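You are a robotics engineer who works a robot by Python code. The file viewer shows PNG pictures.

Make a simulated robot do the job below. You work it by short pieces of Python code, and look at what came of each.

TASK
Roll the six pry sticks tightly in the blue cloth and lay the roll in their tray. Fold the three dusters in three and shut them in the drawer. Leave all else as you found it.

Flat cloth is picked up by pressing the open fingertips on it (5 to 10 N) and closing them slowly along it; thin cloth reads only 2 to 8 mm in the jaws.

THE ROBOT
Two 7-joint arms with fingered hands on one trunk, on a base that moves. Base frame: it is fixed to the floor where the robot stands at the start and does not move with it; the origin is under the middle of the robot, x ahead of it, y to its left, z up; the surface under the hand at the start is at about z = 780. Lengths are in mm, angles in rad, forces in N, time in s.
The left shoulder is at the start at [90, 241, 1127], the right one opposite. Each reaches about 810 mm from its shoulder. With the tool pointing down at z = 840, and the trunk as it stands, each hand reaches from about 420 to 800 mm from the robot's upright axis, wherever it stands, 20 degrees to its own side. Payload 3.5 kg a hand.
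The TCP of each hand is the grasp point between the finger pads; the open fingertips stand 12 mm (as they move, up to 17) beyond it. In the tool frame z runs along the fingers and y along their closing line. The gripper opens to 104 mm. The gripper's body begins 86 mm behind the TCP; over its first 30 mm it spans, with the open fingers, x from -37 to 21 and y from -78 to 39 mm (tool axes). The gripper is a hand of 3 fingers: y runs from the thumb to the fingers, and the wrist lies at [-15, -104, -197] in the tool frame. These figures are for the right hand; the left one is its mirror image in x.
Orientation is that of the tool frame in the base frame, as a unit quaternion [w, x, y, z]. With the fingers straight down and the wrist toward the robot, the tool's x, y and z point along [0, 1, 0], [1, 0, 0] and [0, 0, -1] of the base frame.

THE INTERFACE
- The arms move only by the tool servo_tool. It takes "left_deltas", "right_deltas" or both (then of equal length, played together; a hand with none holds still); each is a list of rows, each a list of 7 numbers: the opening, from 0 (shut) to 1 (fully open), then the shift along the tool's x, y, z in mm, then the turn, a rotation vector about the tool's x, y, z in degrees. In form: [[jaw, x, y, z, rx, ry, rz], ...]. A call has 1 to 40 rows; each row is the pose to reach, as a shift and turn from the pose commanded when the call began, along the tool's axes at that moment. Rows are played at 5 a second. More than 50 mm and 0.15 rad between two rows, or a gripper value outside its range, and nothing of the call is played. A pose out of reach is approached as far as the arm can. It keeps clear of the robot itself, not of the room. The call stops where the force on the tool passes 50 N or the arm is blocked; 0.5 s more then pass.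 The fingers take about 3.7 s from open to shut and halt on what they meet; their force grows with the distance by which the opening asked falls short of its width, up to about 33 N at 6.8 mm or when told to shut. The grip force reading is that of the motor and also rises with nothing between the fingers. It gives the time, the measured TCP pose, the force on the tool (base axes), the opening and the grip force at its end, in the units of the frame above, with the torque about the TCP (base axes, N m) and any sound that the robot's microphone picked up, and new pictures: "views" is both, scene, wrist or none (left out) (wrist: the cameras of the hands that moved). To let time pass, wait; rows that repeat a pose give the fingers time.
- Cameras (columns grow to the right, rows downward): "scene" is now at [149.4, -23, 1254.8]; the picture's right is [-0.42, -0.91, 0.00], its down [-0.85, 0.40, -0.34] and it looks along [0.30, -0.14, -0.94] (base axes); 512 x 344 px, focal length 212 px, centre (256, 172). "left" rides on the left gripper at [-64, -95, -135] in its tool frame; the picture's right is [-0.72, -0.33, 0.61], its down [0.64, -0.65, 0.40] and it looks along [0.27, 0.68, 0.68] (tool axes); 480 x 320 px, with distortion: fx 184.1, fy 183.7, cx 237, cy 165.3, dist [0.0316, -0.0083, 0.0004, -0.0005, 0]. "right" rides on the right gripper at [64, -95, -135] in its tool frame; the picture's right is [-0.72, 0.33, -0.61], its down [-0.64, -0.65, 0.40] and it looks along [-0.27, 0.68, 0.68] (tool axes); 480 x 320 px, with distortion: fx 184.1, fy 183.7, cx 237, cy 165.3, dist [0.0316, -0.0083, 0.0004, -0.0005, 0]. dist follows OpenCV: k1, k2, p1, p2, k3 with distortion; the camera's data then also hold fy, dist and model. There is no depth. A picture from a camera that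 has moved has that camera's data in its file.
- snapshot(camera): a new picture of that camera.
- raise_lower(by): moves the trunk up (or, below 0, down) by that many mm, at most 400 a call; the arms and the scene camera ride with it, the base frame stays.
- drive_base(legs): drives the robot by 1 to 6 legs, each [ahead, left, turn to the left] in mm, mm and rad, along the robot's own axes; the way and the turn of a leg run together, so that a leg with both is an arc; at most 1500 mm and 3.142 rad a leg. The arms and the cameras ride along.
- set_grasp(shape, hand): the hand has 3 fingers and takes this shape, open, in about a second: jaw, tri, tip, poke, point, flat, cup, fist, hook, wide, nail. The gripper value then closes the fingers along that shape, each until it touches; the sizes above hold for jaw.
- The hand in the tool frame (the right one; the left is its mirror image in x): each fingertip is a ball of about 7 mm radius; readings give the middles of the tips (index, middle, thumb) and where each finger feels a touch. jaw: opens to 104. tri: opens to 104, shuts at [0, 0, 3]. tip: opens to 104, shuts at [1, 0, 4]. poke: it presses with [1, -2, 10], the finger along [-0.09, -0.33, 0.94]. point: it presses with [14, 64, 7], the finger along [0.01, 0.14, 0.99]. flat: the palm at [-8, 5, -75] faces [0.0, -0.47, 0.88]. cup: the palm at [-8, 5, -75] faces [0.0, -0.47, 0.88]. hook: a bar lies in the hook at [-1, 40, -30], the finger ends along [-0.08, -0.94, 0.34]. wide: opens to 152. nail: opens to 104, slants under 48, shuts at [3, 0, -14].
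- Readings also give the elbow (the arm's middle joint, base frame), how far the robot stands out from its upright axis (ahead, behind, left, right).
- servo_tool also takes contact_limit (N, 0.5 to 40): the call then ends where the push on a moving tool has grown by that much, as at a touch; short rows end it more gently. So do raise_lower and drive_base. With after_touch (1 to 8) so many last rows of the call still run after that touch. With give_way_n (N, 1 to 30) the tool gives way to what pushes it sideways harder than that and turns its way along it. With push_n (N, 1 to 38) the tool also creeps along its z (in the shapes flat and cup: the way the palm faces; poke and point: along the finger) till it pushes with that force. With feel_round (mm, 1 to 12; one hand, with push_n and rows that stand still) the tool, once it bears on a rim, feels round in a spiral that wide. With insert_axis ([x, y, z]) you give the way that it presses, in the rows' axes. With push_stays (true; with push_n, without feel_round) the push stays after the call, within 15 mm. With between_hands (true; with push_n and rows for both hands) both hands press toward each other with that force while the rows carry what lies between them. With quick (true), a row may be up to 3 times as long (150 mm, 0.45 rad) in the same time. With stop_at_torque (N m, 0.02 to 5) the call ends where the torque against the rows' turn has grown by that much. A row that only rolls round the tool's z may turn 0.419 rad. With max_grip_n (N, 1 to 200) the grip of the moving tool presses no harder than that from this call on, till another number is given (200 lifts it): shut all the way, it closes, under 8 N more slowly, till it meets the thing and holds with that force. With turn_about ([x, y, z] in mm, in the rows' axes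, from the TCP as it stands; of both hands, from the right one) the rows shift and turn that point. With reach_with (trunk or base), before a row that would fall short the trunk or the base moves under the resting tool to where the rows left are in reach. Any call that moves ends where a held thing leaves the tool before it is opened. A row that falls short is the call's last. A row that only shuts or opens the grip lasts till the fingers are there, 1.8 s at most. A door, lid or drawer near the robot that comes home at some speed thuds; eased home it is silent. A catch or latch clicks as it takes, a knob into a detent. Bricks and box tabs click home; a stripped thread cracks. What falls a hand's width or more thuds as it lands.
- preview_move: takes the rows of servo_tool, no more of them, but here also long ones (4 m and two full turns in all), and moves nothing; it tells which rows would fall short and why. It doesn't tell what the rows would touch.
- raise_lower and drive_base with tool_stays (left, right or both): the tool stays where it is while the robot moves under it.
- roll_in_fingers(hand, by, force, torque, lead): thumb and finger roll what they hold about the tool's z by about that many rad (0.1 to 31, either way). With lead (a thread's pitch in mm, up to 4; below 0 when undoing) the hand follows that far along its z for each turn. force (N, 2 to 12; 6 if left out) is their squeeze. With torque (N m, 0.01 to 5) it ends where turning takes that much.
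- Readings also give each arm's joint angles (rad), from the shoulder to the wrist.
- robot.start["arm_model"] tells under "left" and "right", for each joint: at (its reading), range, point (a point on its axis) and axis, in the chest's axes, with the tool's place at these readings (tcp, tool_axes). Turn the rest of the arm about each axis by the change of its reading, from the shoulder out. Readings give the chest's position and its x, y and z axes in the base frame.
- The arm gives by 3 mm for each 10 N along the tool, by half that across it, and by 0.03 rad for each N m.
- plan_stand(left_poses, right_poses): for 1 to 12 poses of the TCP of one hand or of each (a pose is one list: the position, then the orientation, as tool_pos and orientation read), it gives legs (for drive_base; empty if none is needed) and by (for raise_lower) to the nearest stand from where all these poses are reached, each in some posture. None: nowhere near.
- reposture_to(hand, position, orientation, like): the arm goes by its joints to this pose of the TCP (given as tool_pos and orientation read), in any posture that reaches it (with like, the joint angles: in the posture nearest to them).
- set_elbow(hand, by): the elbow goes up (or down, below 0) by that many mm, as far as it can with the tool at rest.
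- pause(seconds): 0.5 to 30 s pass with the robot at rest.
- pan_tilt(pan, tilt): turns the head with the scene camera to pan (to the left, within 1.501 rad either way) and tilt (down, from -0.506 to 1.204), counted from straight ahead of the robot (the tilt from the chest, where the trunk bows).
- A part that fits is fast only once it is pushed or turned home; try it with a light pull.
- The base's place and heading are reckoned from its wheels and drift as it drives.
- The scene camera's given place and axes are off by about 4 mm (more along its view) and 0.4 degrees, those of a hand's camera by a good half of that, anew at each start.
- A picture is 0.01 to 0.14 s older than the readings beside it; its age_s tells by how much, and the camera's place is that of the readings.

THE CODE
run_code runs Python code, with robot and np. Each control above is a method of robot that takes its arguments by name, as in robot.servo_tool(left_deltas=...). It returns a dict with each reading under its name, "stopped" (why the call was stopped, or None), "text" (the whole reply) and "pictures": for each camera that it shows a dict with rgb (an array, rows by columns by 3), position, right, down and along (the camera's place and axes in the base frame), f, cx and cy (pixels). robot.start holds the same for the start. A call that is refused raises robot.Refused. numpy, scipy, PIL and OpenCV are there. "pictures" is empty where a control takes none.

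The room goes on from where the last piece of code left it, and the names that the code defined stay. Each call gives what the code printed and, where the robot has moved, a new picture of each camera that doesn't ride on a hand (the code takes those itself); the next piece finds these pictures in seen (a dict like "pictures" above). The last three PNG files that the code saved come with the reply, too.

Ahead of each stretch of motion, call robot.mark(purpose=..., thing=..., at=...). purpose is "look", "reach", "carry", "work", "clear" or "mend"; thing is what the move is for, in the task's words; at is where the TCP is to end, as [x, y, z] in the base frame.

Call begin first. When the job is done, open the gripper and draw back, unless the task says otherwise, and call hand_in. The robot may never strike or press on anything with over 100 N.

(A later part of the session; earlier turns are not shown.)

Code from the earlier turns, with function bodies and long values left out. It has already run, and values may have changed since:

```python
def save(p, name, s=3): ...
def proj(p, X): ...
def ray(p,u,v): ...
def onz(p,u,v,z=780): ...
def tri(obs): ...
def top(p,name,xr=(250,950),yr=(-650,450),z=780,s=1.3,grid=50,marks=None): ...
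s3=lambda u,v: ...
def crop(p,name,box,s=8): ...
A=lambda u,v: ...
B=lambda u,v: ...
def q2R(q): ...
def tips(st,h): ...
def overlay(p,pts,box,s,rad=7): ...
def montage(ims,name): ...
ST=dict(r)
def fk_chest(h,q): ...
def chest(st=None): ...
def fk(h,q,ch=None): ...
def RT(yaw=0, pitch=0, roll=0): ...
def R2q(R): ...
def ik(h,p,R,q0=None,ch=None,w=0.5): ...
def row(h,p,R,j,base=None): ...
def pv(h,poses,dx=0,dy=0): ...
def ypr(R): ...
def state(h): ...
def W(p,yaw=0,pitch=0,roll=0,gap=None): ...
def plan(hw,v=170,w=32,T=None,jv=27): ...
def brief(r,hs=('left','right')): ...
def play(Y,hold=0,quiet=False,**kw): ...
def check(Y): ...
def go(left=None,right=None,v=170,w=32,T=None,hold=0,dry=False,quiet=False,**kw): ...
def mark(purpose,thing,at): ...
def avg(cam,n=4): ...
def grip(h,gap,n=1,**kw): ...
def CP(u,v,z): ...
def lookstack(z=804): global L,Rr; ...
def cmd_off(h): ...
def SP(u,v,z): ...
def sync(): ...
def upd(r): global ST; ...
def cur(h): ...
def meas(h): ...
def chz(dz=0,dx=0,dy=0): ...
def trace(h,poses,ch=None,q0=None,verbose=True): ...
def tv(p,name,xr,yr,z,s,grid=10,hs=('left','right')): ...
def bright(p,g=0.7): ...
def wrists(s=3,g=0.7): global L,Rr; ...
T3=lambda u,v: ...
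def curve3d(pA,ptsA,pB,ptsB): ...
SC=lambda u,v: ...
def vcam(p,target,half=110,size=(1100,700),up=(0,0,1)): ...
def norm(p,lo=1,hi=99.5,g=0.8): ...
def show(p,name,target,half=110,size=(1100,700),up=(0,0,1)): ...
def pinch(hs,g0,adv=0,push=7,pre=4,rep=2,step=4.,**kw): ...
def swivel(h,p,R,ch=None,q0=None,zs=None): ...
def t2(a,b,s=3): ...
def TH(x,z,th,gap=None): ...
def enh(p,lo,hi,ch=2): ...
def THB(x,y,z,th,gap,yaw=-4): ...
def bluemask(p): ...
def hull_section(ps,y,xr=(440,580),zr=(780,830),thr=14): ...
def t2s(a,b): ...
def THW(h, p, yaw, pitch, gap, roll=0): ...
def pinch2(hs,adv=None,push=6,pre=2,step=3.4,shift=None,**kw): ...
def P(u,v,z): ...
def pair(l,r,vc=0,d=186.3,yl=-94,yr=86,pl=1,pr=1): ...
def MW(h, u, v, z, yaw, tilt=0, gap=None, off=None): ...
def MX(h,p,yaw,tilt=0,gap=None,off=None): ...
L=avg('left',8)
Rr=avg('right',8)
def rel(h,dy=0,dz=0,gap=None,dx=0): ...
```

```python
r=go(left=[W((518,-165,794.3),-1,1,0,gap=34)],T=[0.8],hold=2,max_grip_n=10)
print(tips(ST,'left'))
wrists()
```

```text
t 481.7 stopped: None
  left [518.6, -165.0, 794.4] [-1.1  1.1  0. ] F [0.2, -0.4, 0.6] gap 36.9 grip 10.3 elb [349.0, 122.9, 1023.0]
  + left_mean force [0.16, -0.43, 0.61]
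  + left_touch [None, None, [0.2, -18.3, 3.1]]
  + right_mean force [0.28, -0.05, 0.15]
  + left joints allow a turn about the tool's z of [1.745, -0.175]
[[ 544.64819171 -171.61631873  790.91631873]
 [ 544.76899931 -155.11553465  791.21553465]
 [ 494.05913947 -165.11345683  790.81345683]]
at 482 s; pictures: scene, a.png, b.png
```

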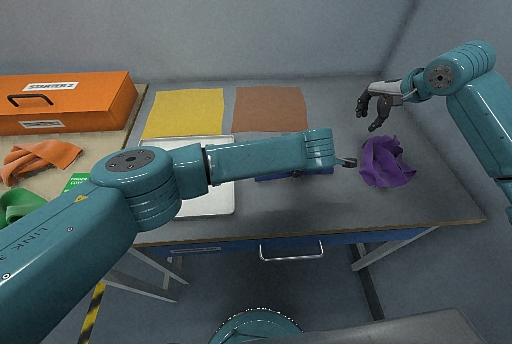

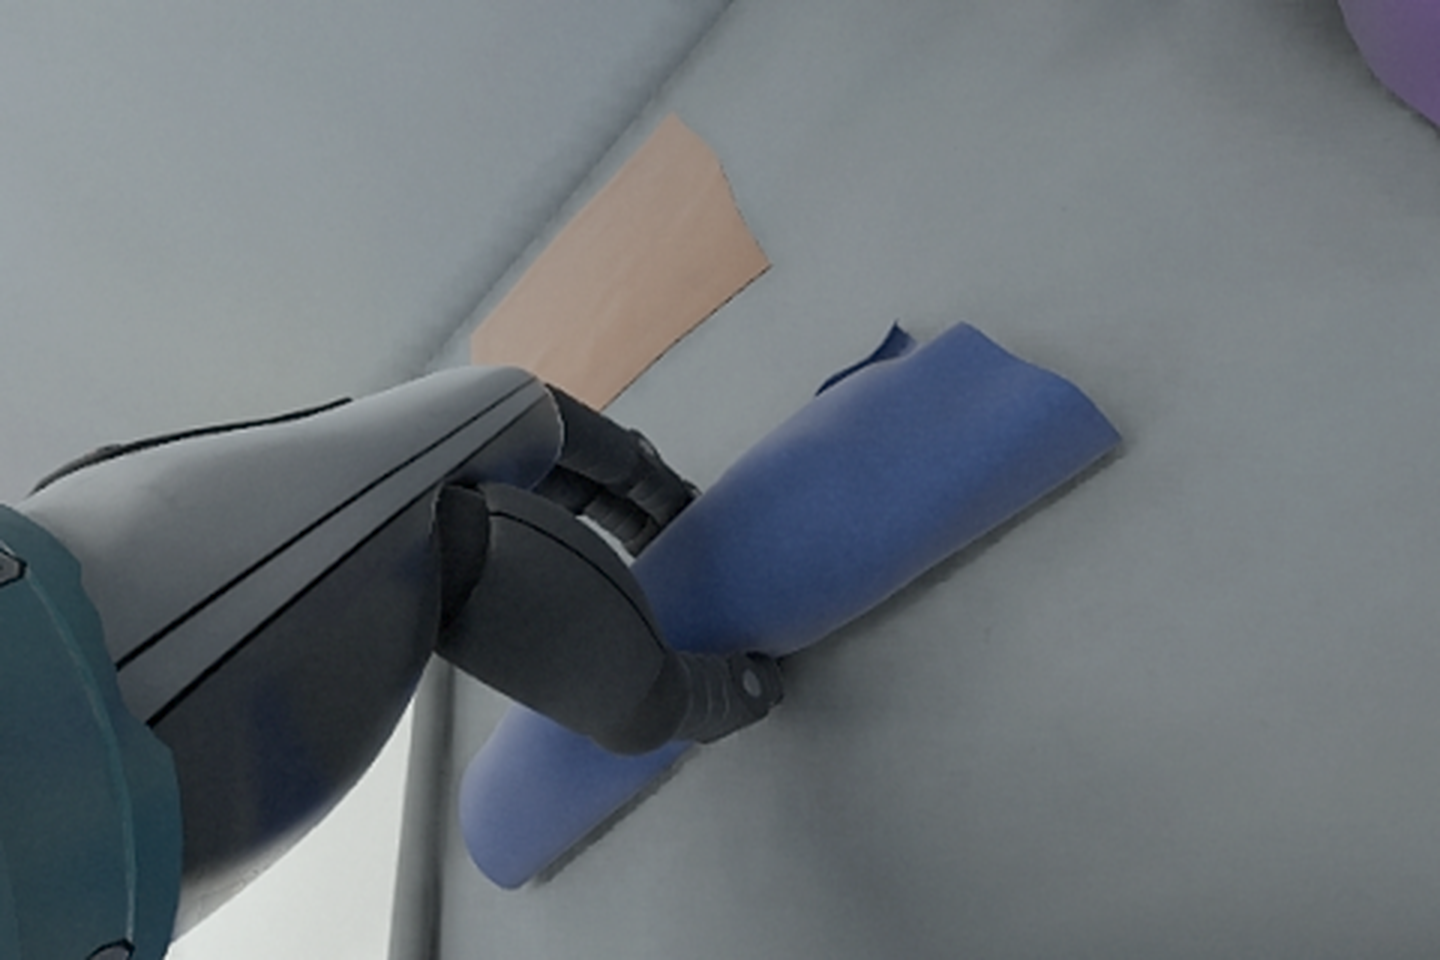

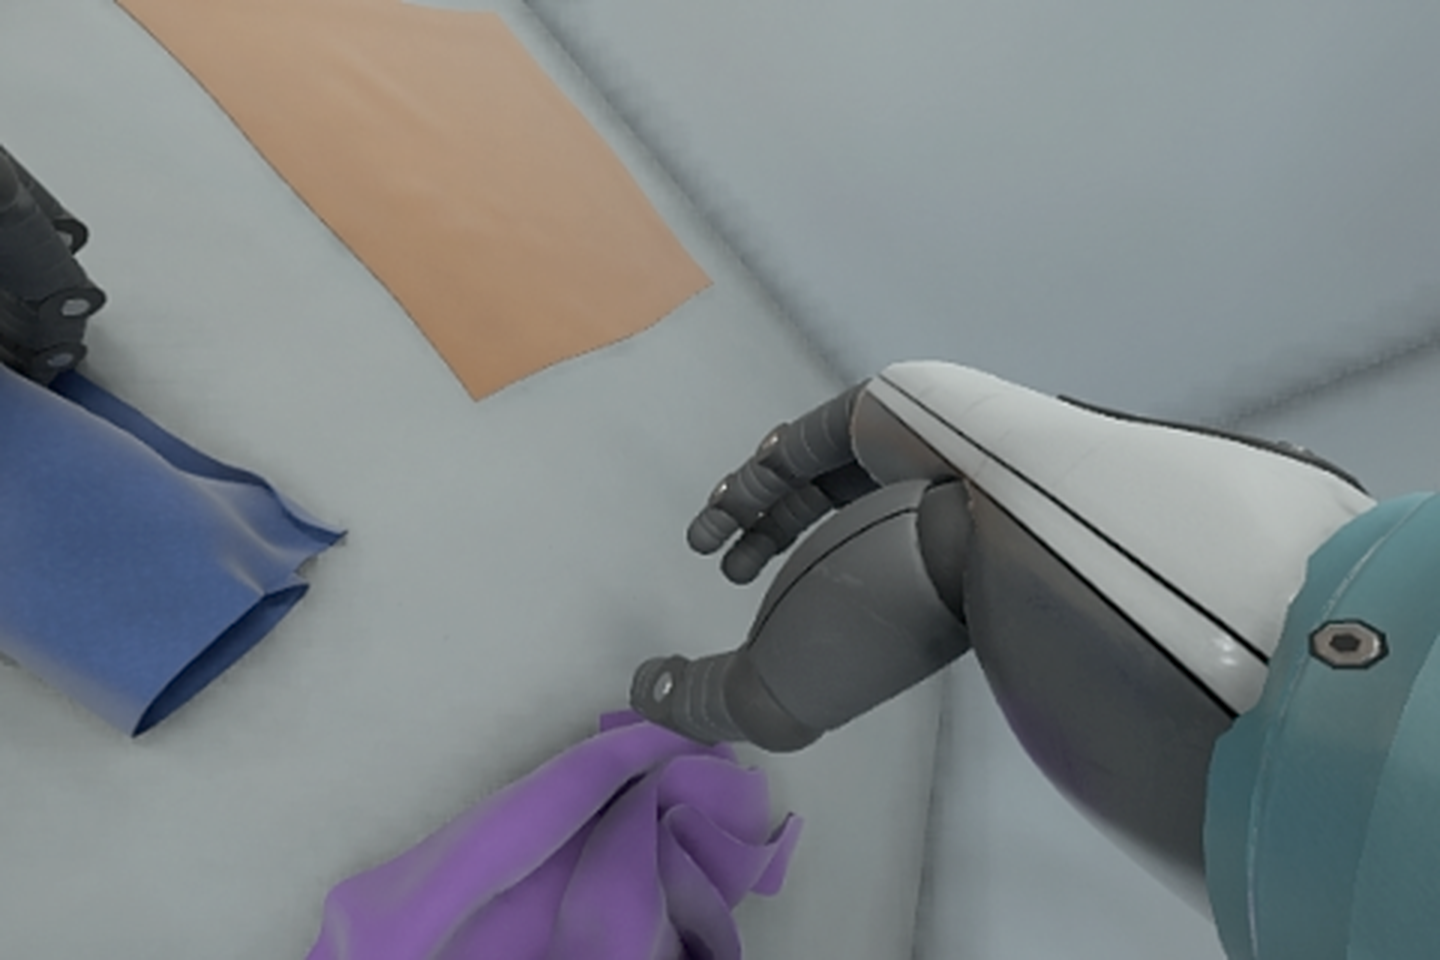

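```python
mark('carry','the roll',(516,-160,842))
r=go(left=[W((518,-165,796),-1,1,0,gap=30),W((518,-165,812),-1,1,0),W((516,-160,842),-1,1,0)],T=[0.4,0.6,0.8],max_grip_n=10)
print(tips(ST,'left'))
wrists()
p=avg('scene',8); show(p,'c.png',(520,-162,830),half=150)
```

```text
t 484.1 stopped: None
  left [516.3, -159.6, 842.1] [-1.1  1.   0. ] F [-0.5, -0.4, -1.7] gap 26.7 grip 1.6 elb [362.0, 134.0, 1045.0]
  + left joints allow a turn about the tool's z of [1.92, -0.175]
[[ 535.33241228 -165.97754864  839.02361312]
 [ 535.46142011 -149.27684574  839.12301064]
 [ 497.84051415 -159.1340645   839.886341  ]]
at 485 s; pictures: scene, a.png, b.png, c.png
```

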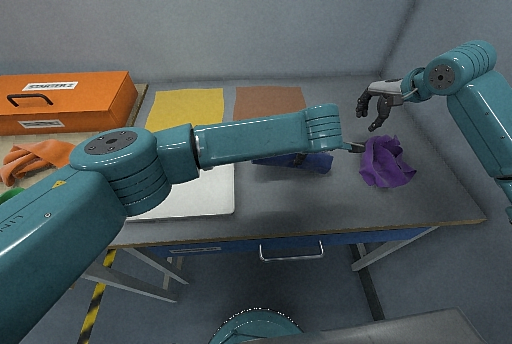

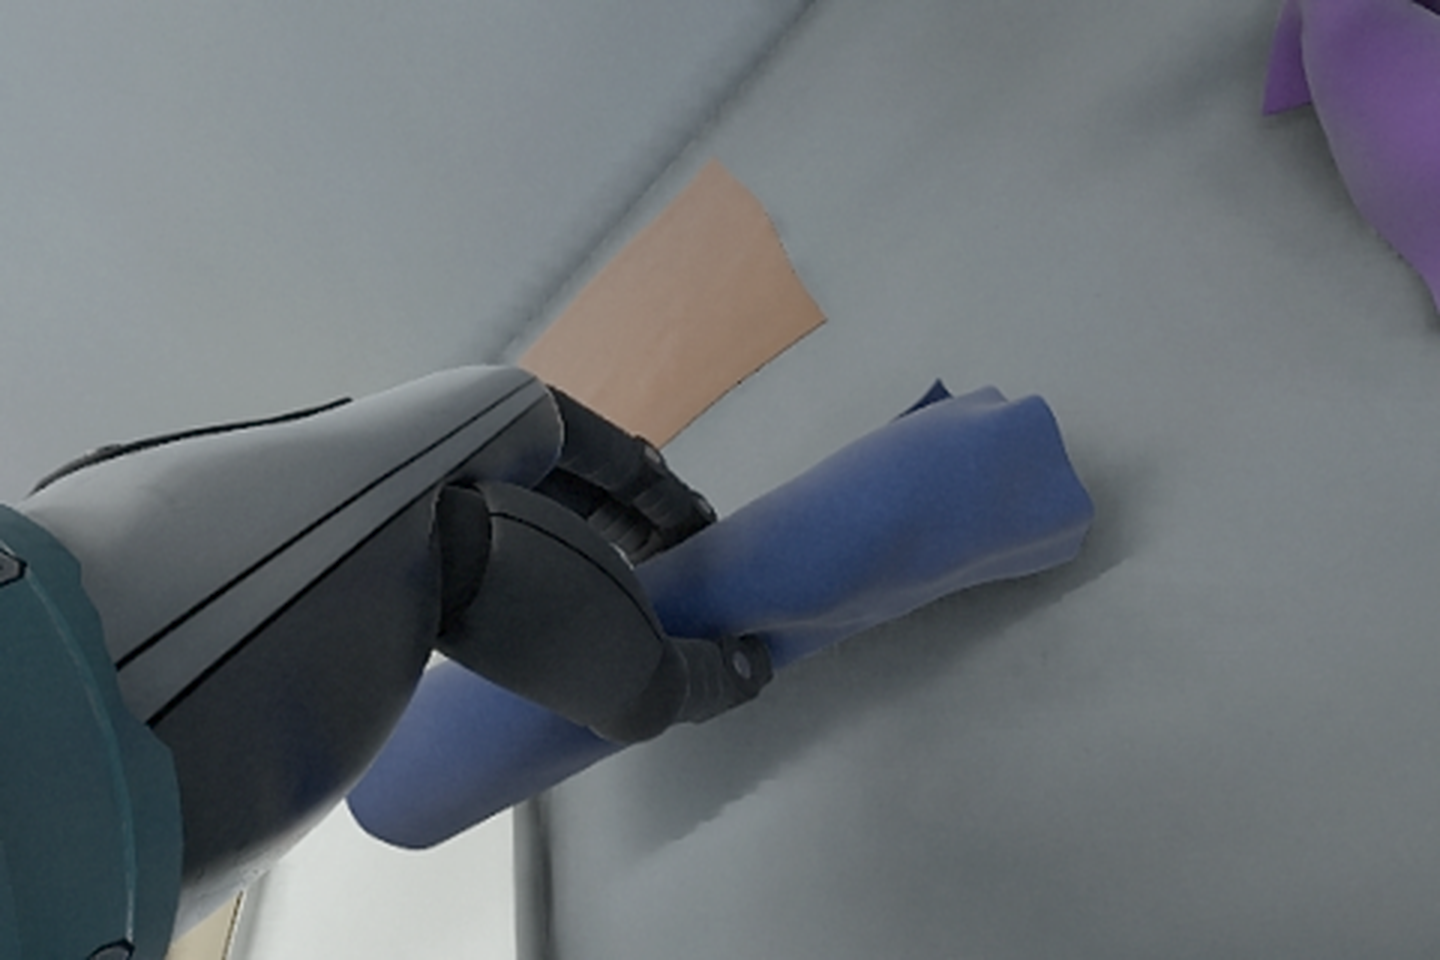

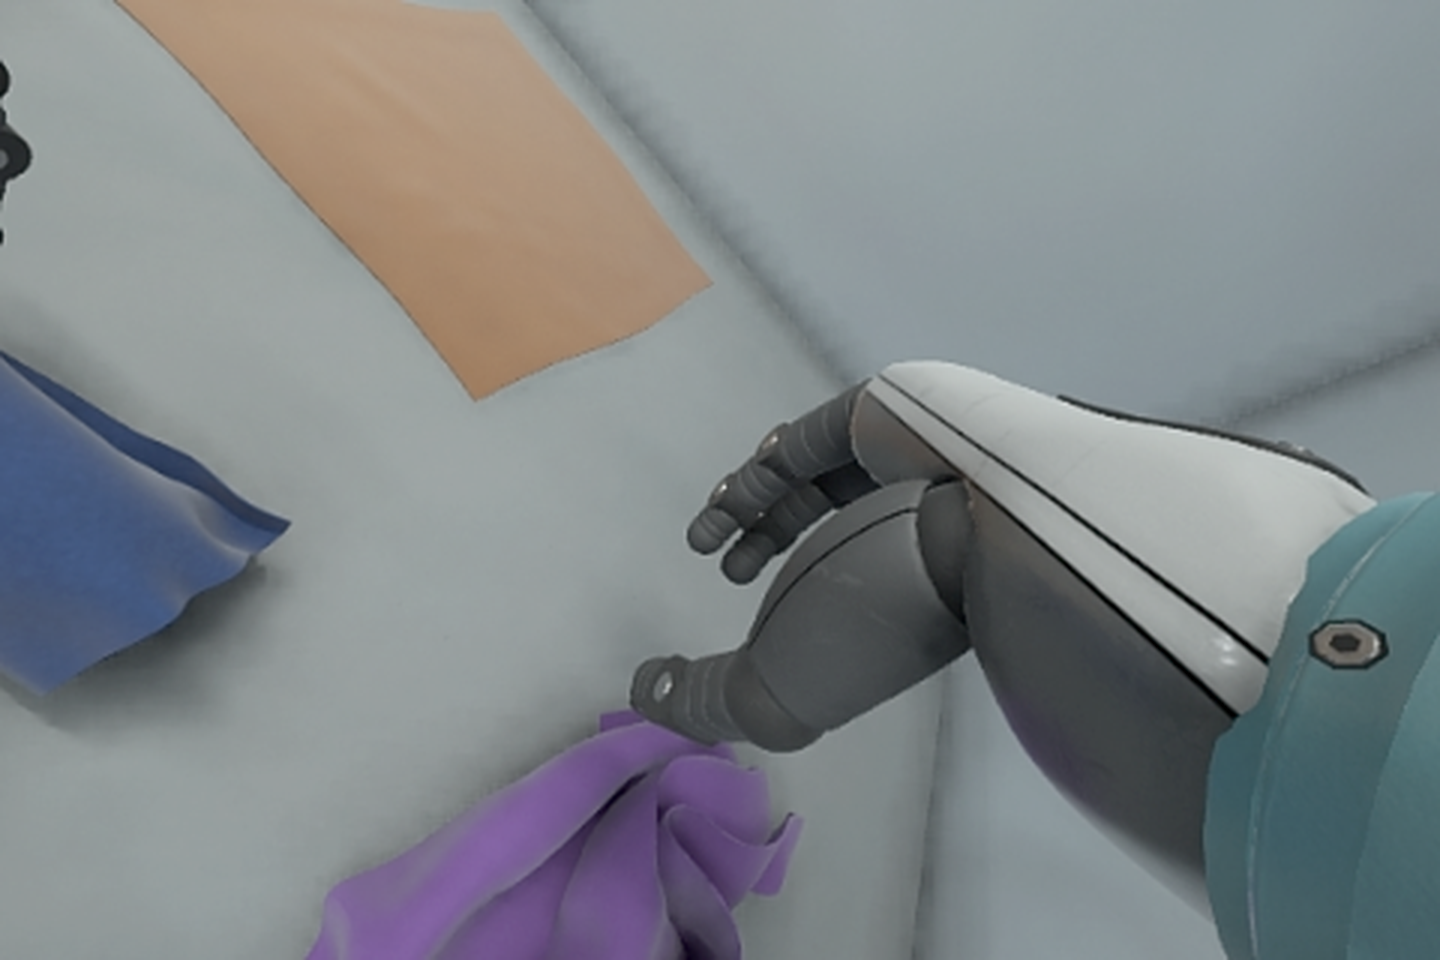

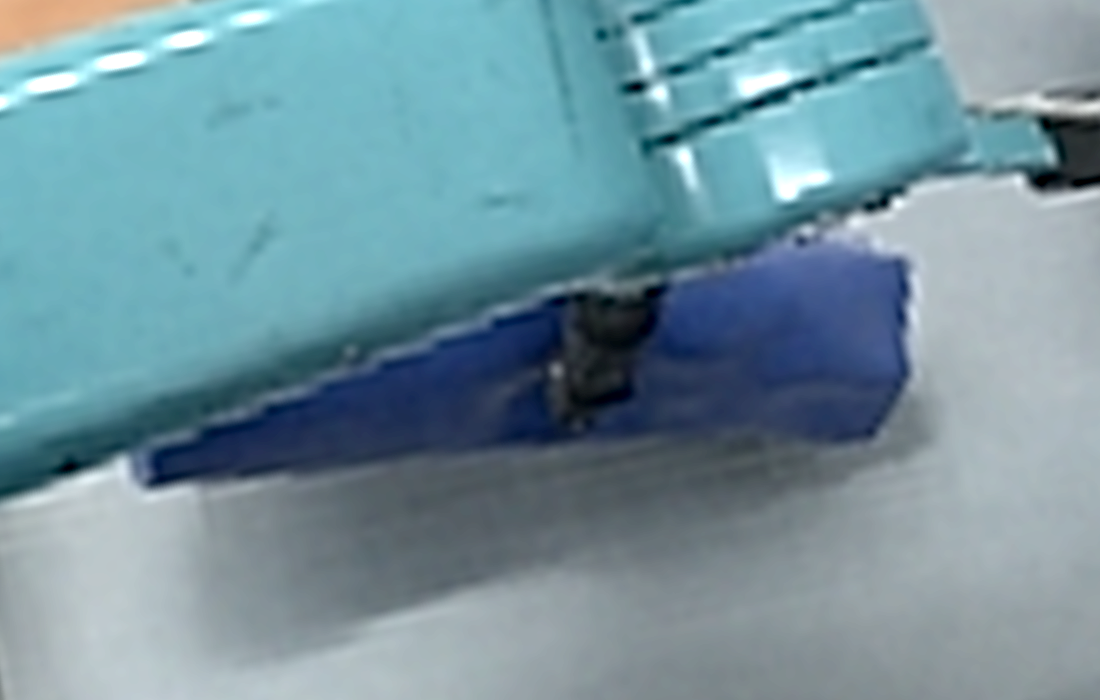

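```python
r=go(left=[W((516,-160,842),-1,1,0,gap=21)],T=[0.6],hold=2,max_grip_n=10)
print(tips(ST,'left'))
wrists()
for nm,a,b in [('right end near',(1092,520),(47,692)),('tail corner',(940,380),(290,523))]:
    print(nm,t2(a,b))
p=avg('scene',8); show(p,'c.png',(520,-162,830),half=150)
```

```text
t 489.6 stopped: None
  left [516.2, -160.6, 841.4] [-1.1  1.   0. ] F [-0.4, -0.2, -0.6] gap 20.7 grip 2.3 elb [362.0, 132.0, 1045.0]
  + left_mean force [-0.4, -0.16, -0.57]
  + right_mean force [0.33, -0.12, 0.22]
  + left joints allow a turn about the tool's z of [1.92, -0.175]
[[ 533.31580529 -167.03976045  839.19122324]
 [ 533.74838799 -150.84503354  838.49574304]
 [ 498.63681406 -160.75184964  838.70158541]]
right end near (array([ 487.78205571, -254.3778718 ,  803.15519534]), array([0.4, 0.4]))
tail corner (array([ 551.24922761, -257.27882281,  814.42358794]), array([1.1, 1.1]))
at 490 s; pictures: scene, a.png, b.png, c.png
```

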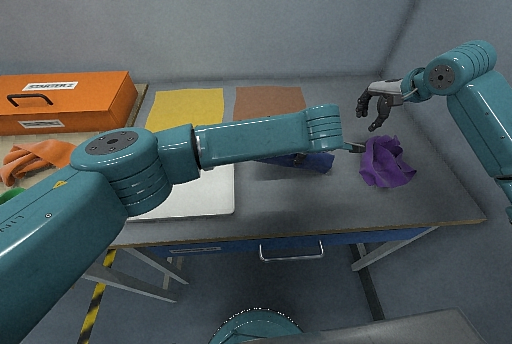

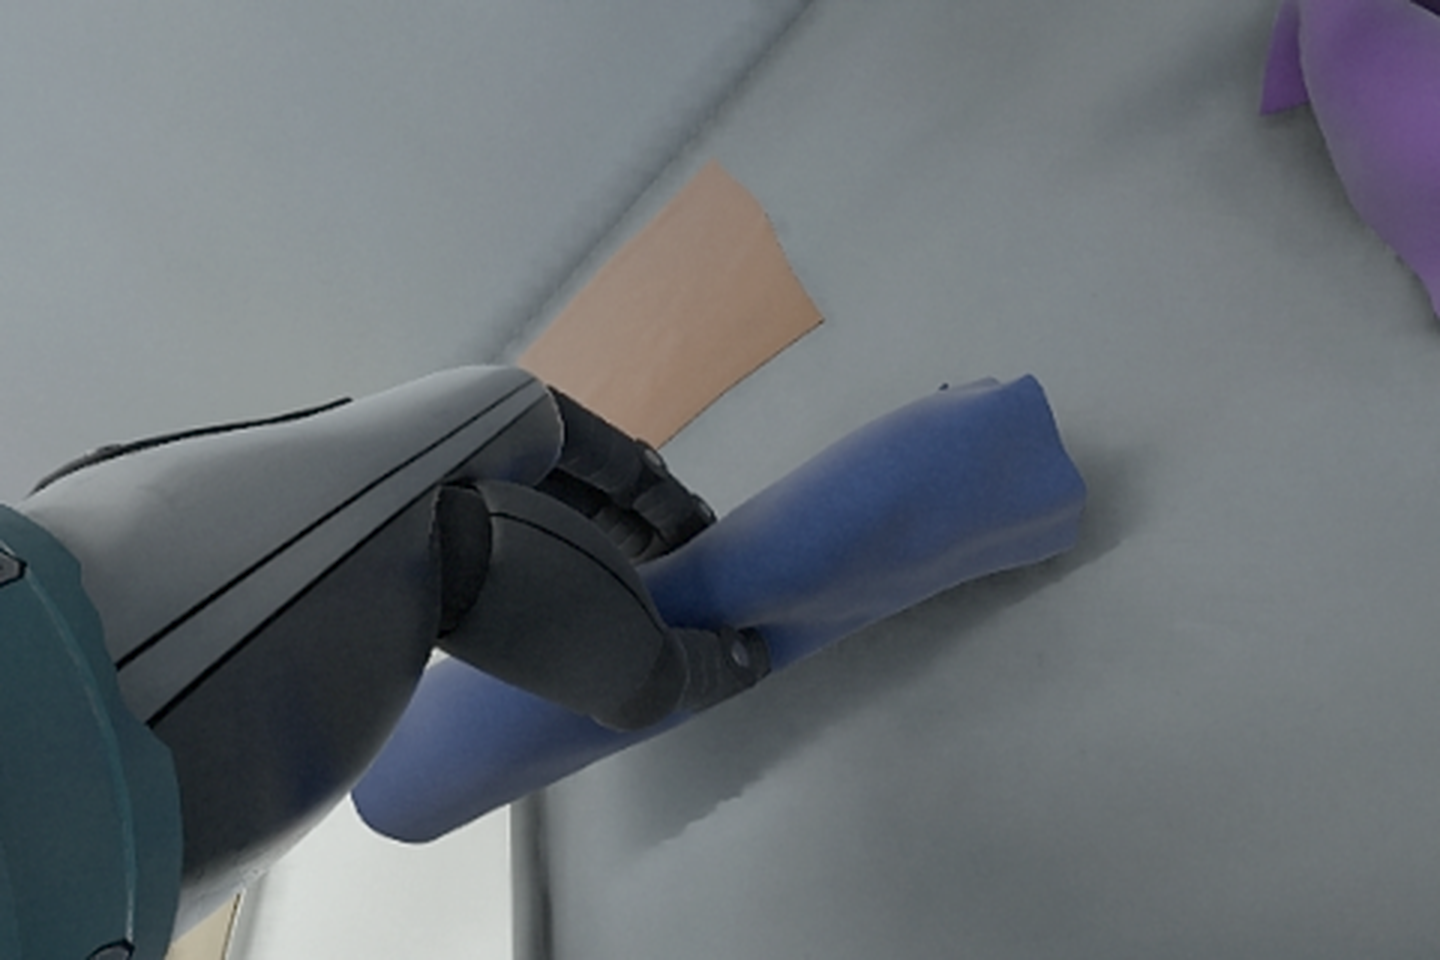

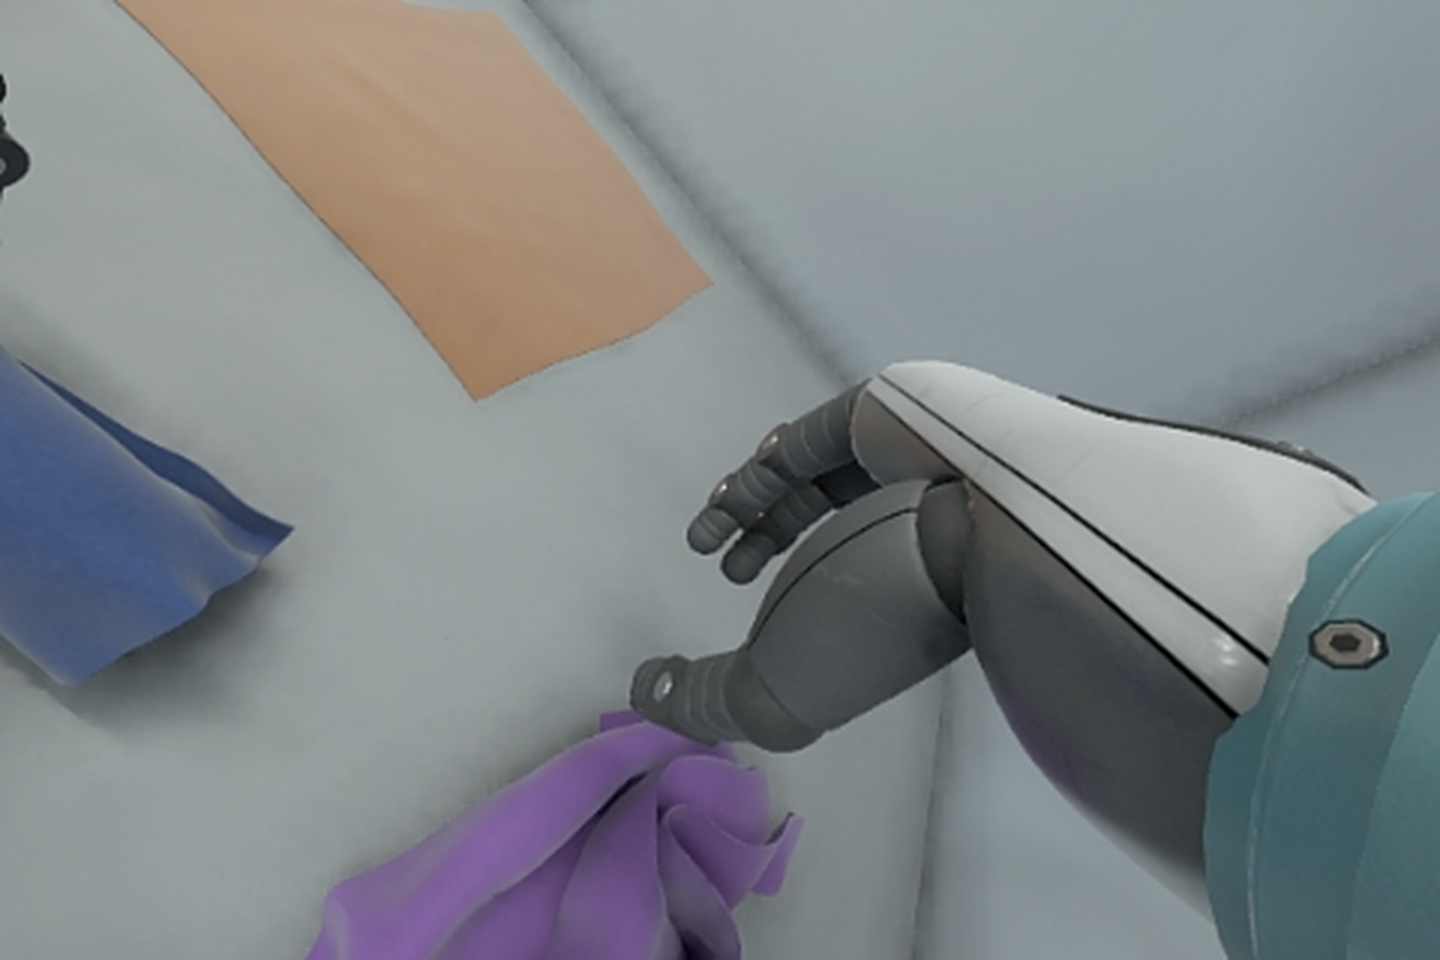

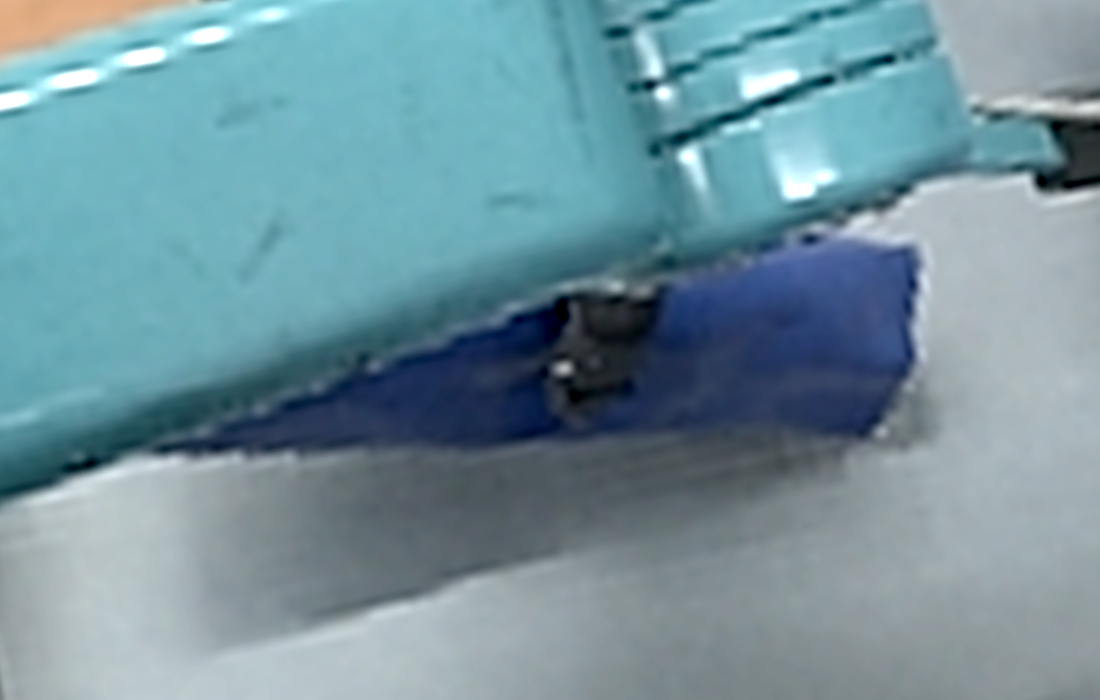

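```python
r=go(left=[W((516,-160,842),-1,1,-3,gap=11),W((516,-158,846),-1,1,-11,gap=11)],T=[0.7,0.6],hold=1,max_grip_n=10)
print(tips(ST,'left'))
wrists()
p=avg('scene',4); show(p,'c.png',(520,-162,830),half=150)
```

```text
t 492.3 stopped: None
  left [515.9, -157.4, 845.9] [ -0.6   1.  -11.2] F [-0.3, 0.0, -1.7] gap 16.8 grip 9.9 elb [370.0, 174.0, 1031.0]
  + left_touch [None, None, [6.8, -13.3, 9.8]]
  + left joints allow a turn about the tool's z of [1.222, -0.698]
[[ 530.76819479 -163.81591071  843.94222745]
 [ 531.17729692 -148.10663479  841.95696032]
 [ 502.2547073  -156.49971905  843.26078018]]
at 493 s; pictures: scene, a.png, b.png, c.png
```

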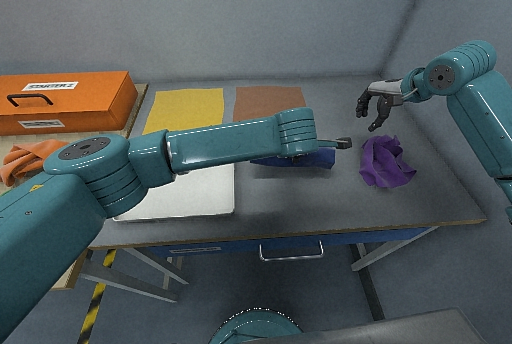

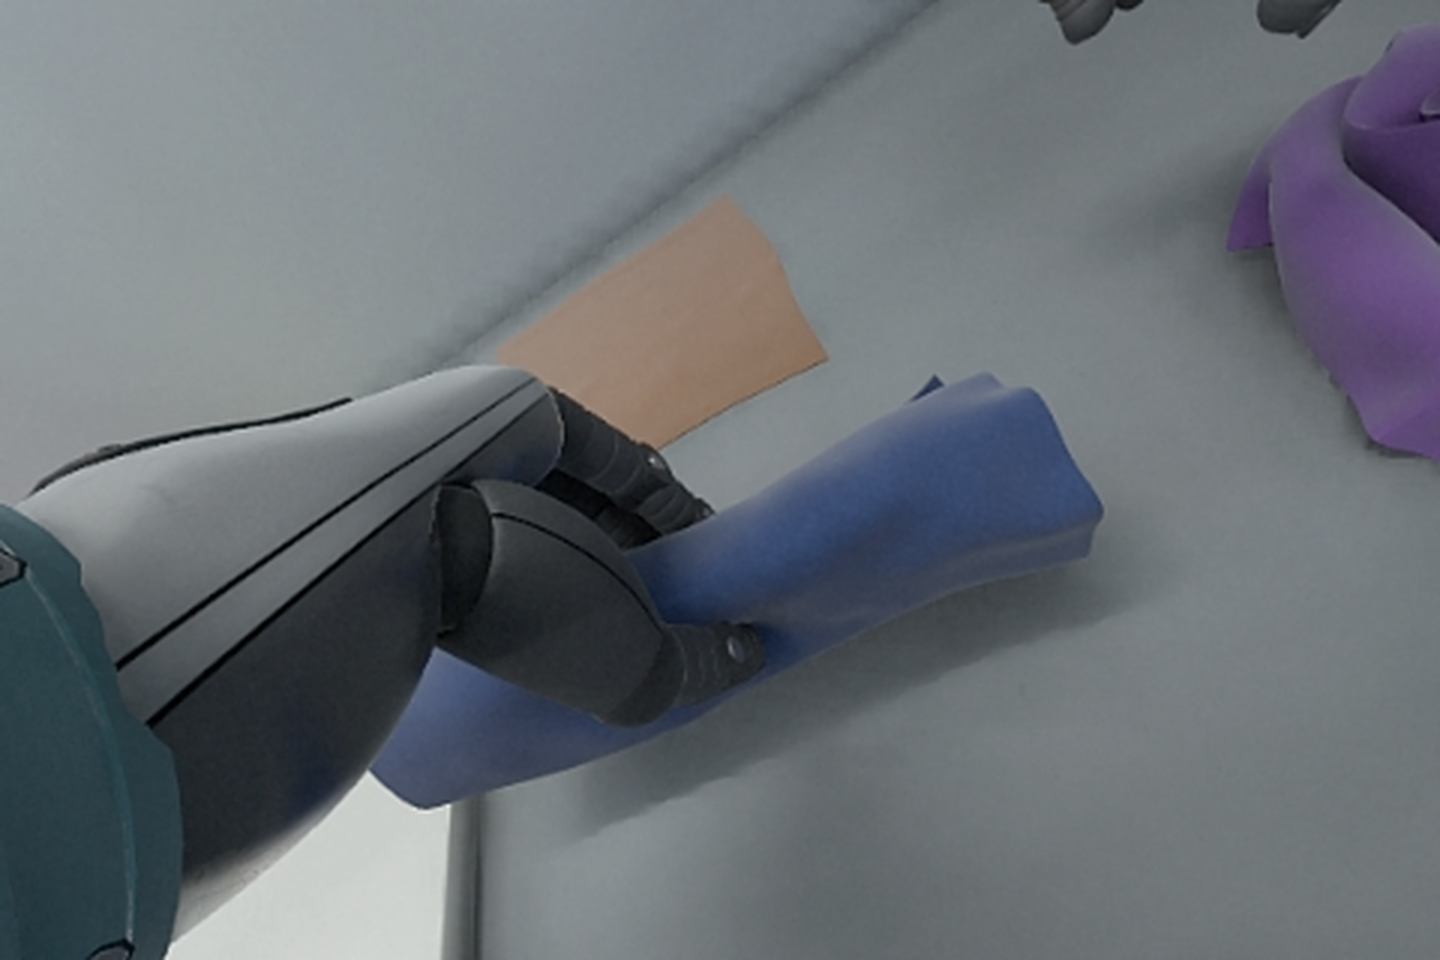

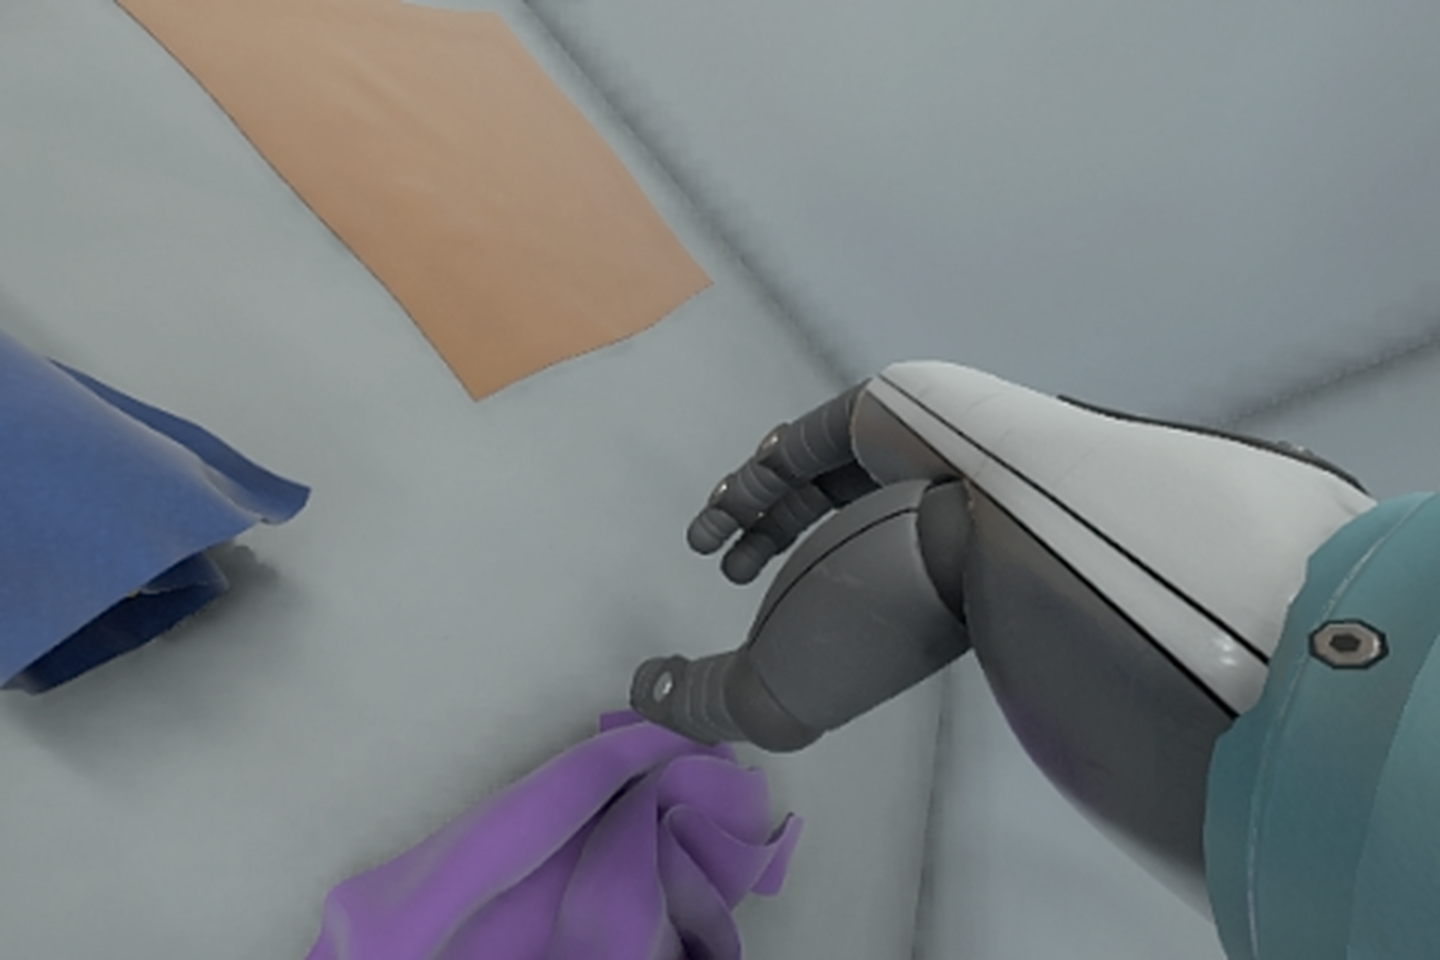

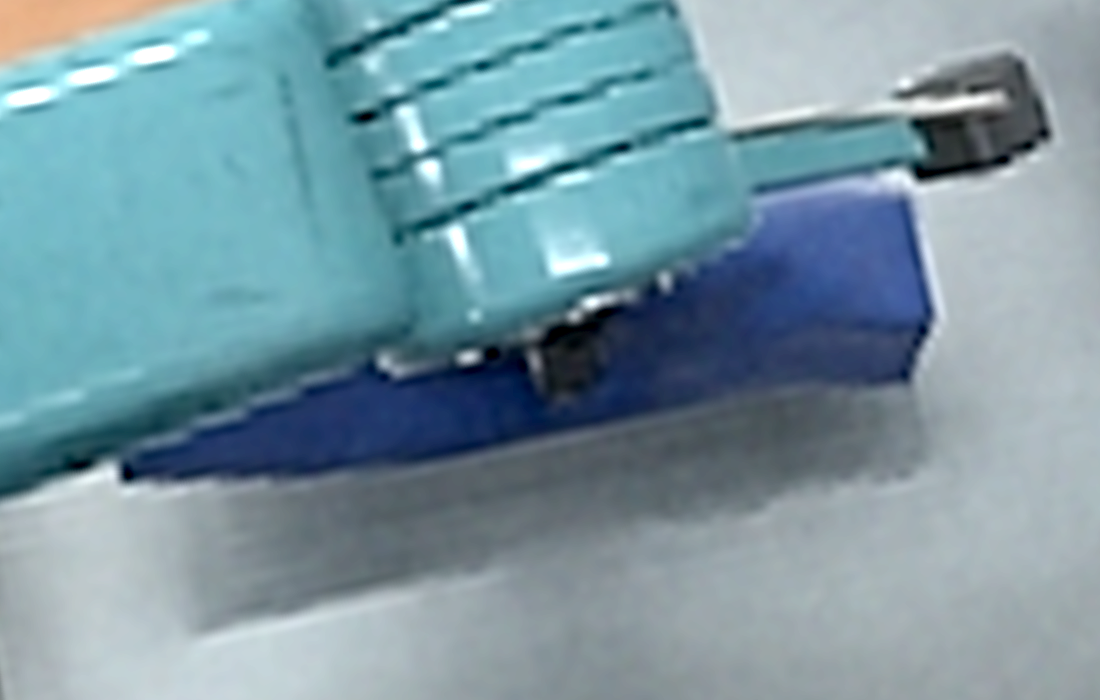

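```python
L=avg('left',6); Rr=avg('right',6)
show(Rr,'a.png',(530,-250,825),half=70)
show(L,'b.png',(520,-215,830),half=80)
for nm,a,b in [('near shoulder',(1102,515),(3,687)),('near bottom',(1088,556),(35,694)),('tail corner',(935,376),(309,488)),('far shoulder',(990,373),(262,517))]:
    print(nm,t2(a,b))
```

```text
near shoulder (array([ 483.49127924, -256.08629891,  835.85011731]), array([0.8, 0.8]))
near bottom (array([ 486.28672588, -254.64069982,  809.89717874]), array([0.7, 0.7]))
tail corner (array([ 554.80052071, -257.50942791,  836.95429459]), array([1.4, 1.4]))
far shoulder (array([ 533.60192646, -261.90484924,  850.60162188]), array([1., 1.]))
at 494 s; pictures: a.png, b.png
```

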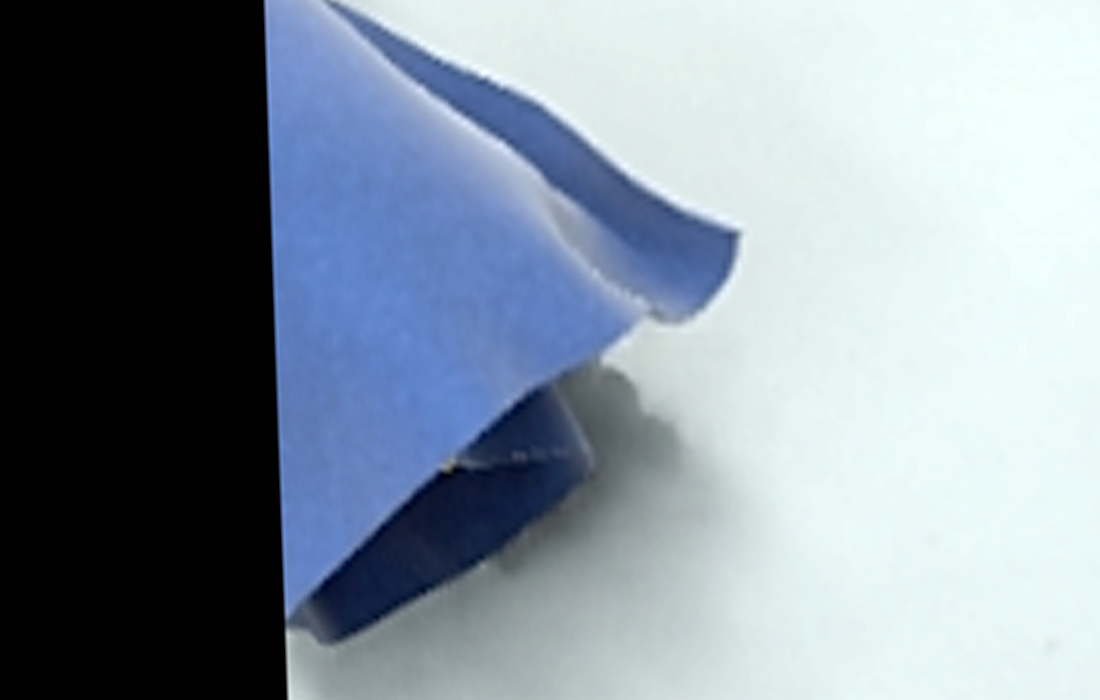

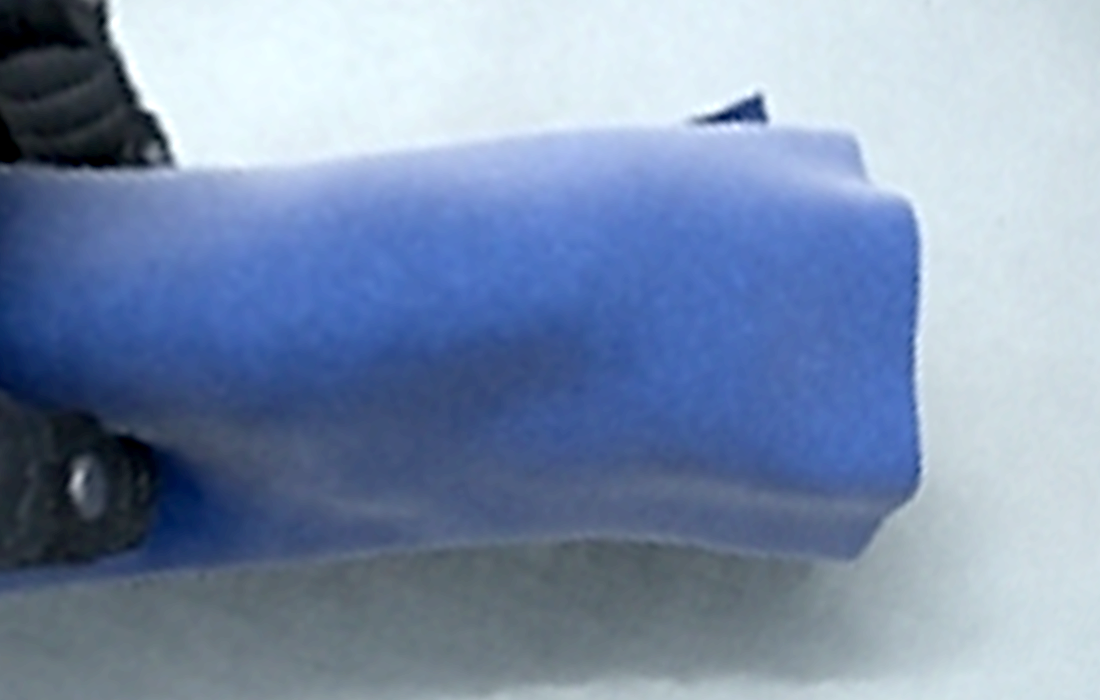

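```python
mark('carry','the roll',(522,150,835))
r=go(left=[W((514,-135,862),-1,1,-11),W((510,0,868),-1,0,-11),W((508,125,862),-2,-4,-11),W((512,150,838),-2,-8,-11)],T=[0.7,1.1,1.1,0.9],max_grip_n=10)
L=avg('left'); save(bright(L,0.7),'a.png',3)
p=avg('scene',6); show(p,'c.png',(520,150,810),half=190)
```

```text
t 498.0 stopped: None
  left [512.5, 149.6, 838.2] [ -2.3  -7.8 -10.8] F [-0.1, -0.3, -1.5] gap 17.1 grip 10.2 elb [298.0, 447.0, 1049.0]
  + left joints allow a turn about the tool's z of [3.491, -2.269]
at 498 s; pictures: scene, a.png, c.png
```

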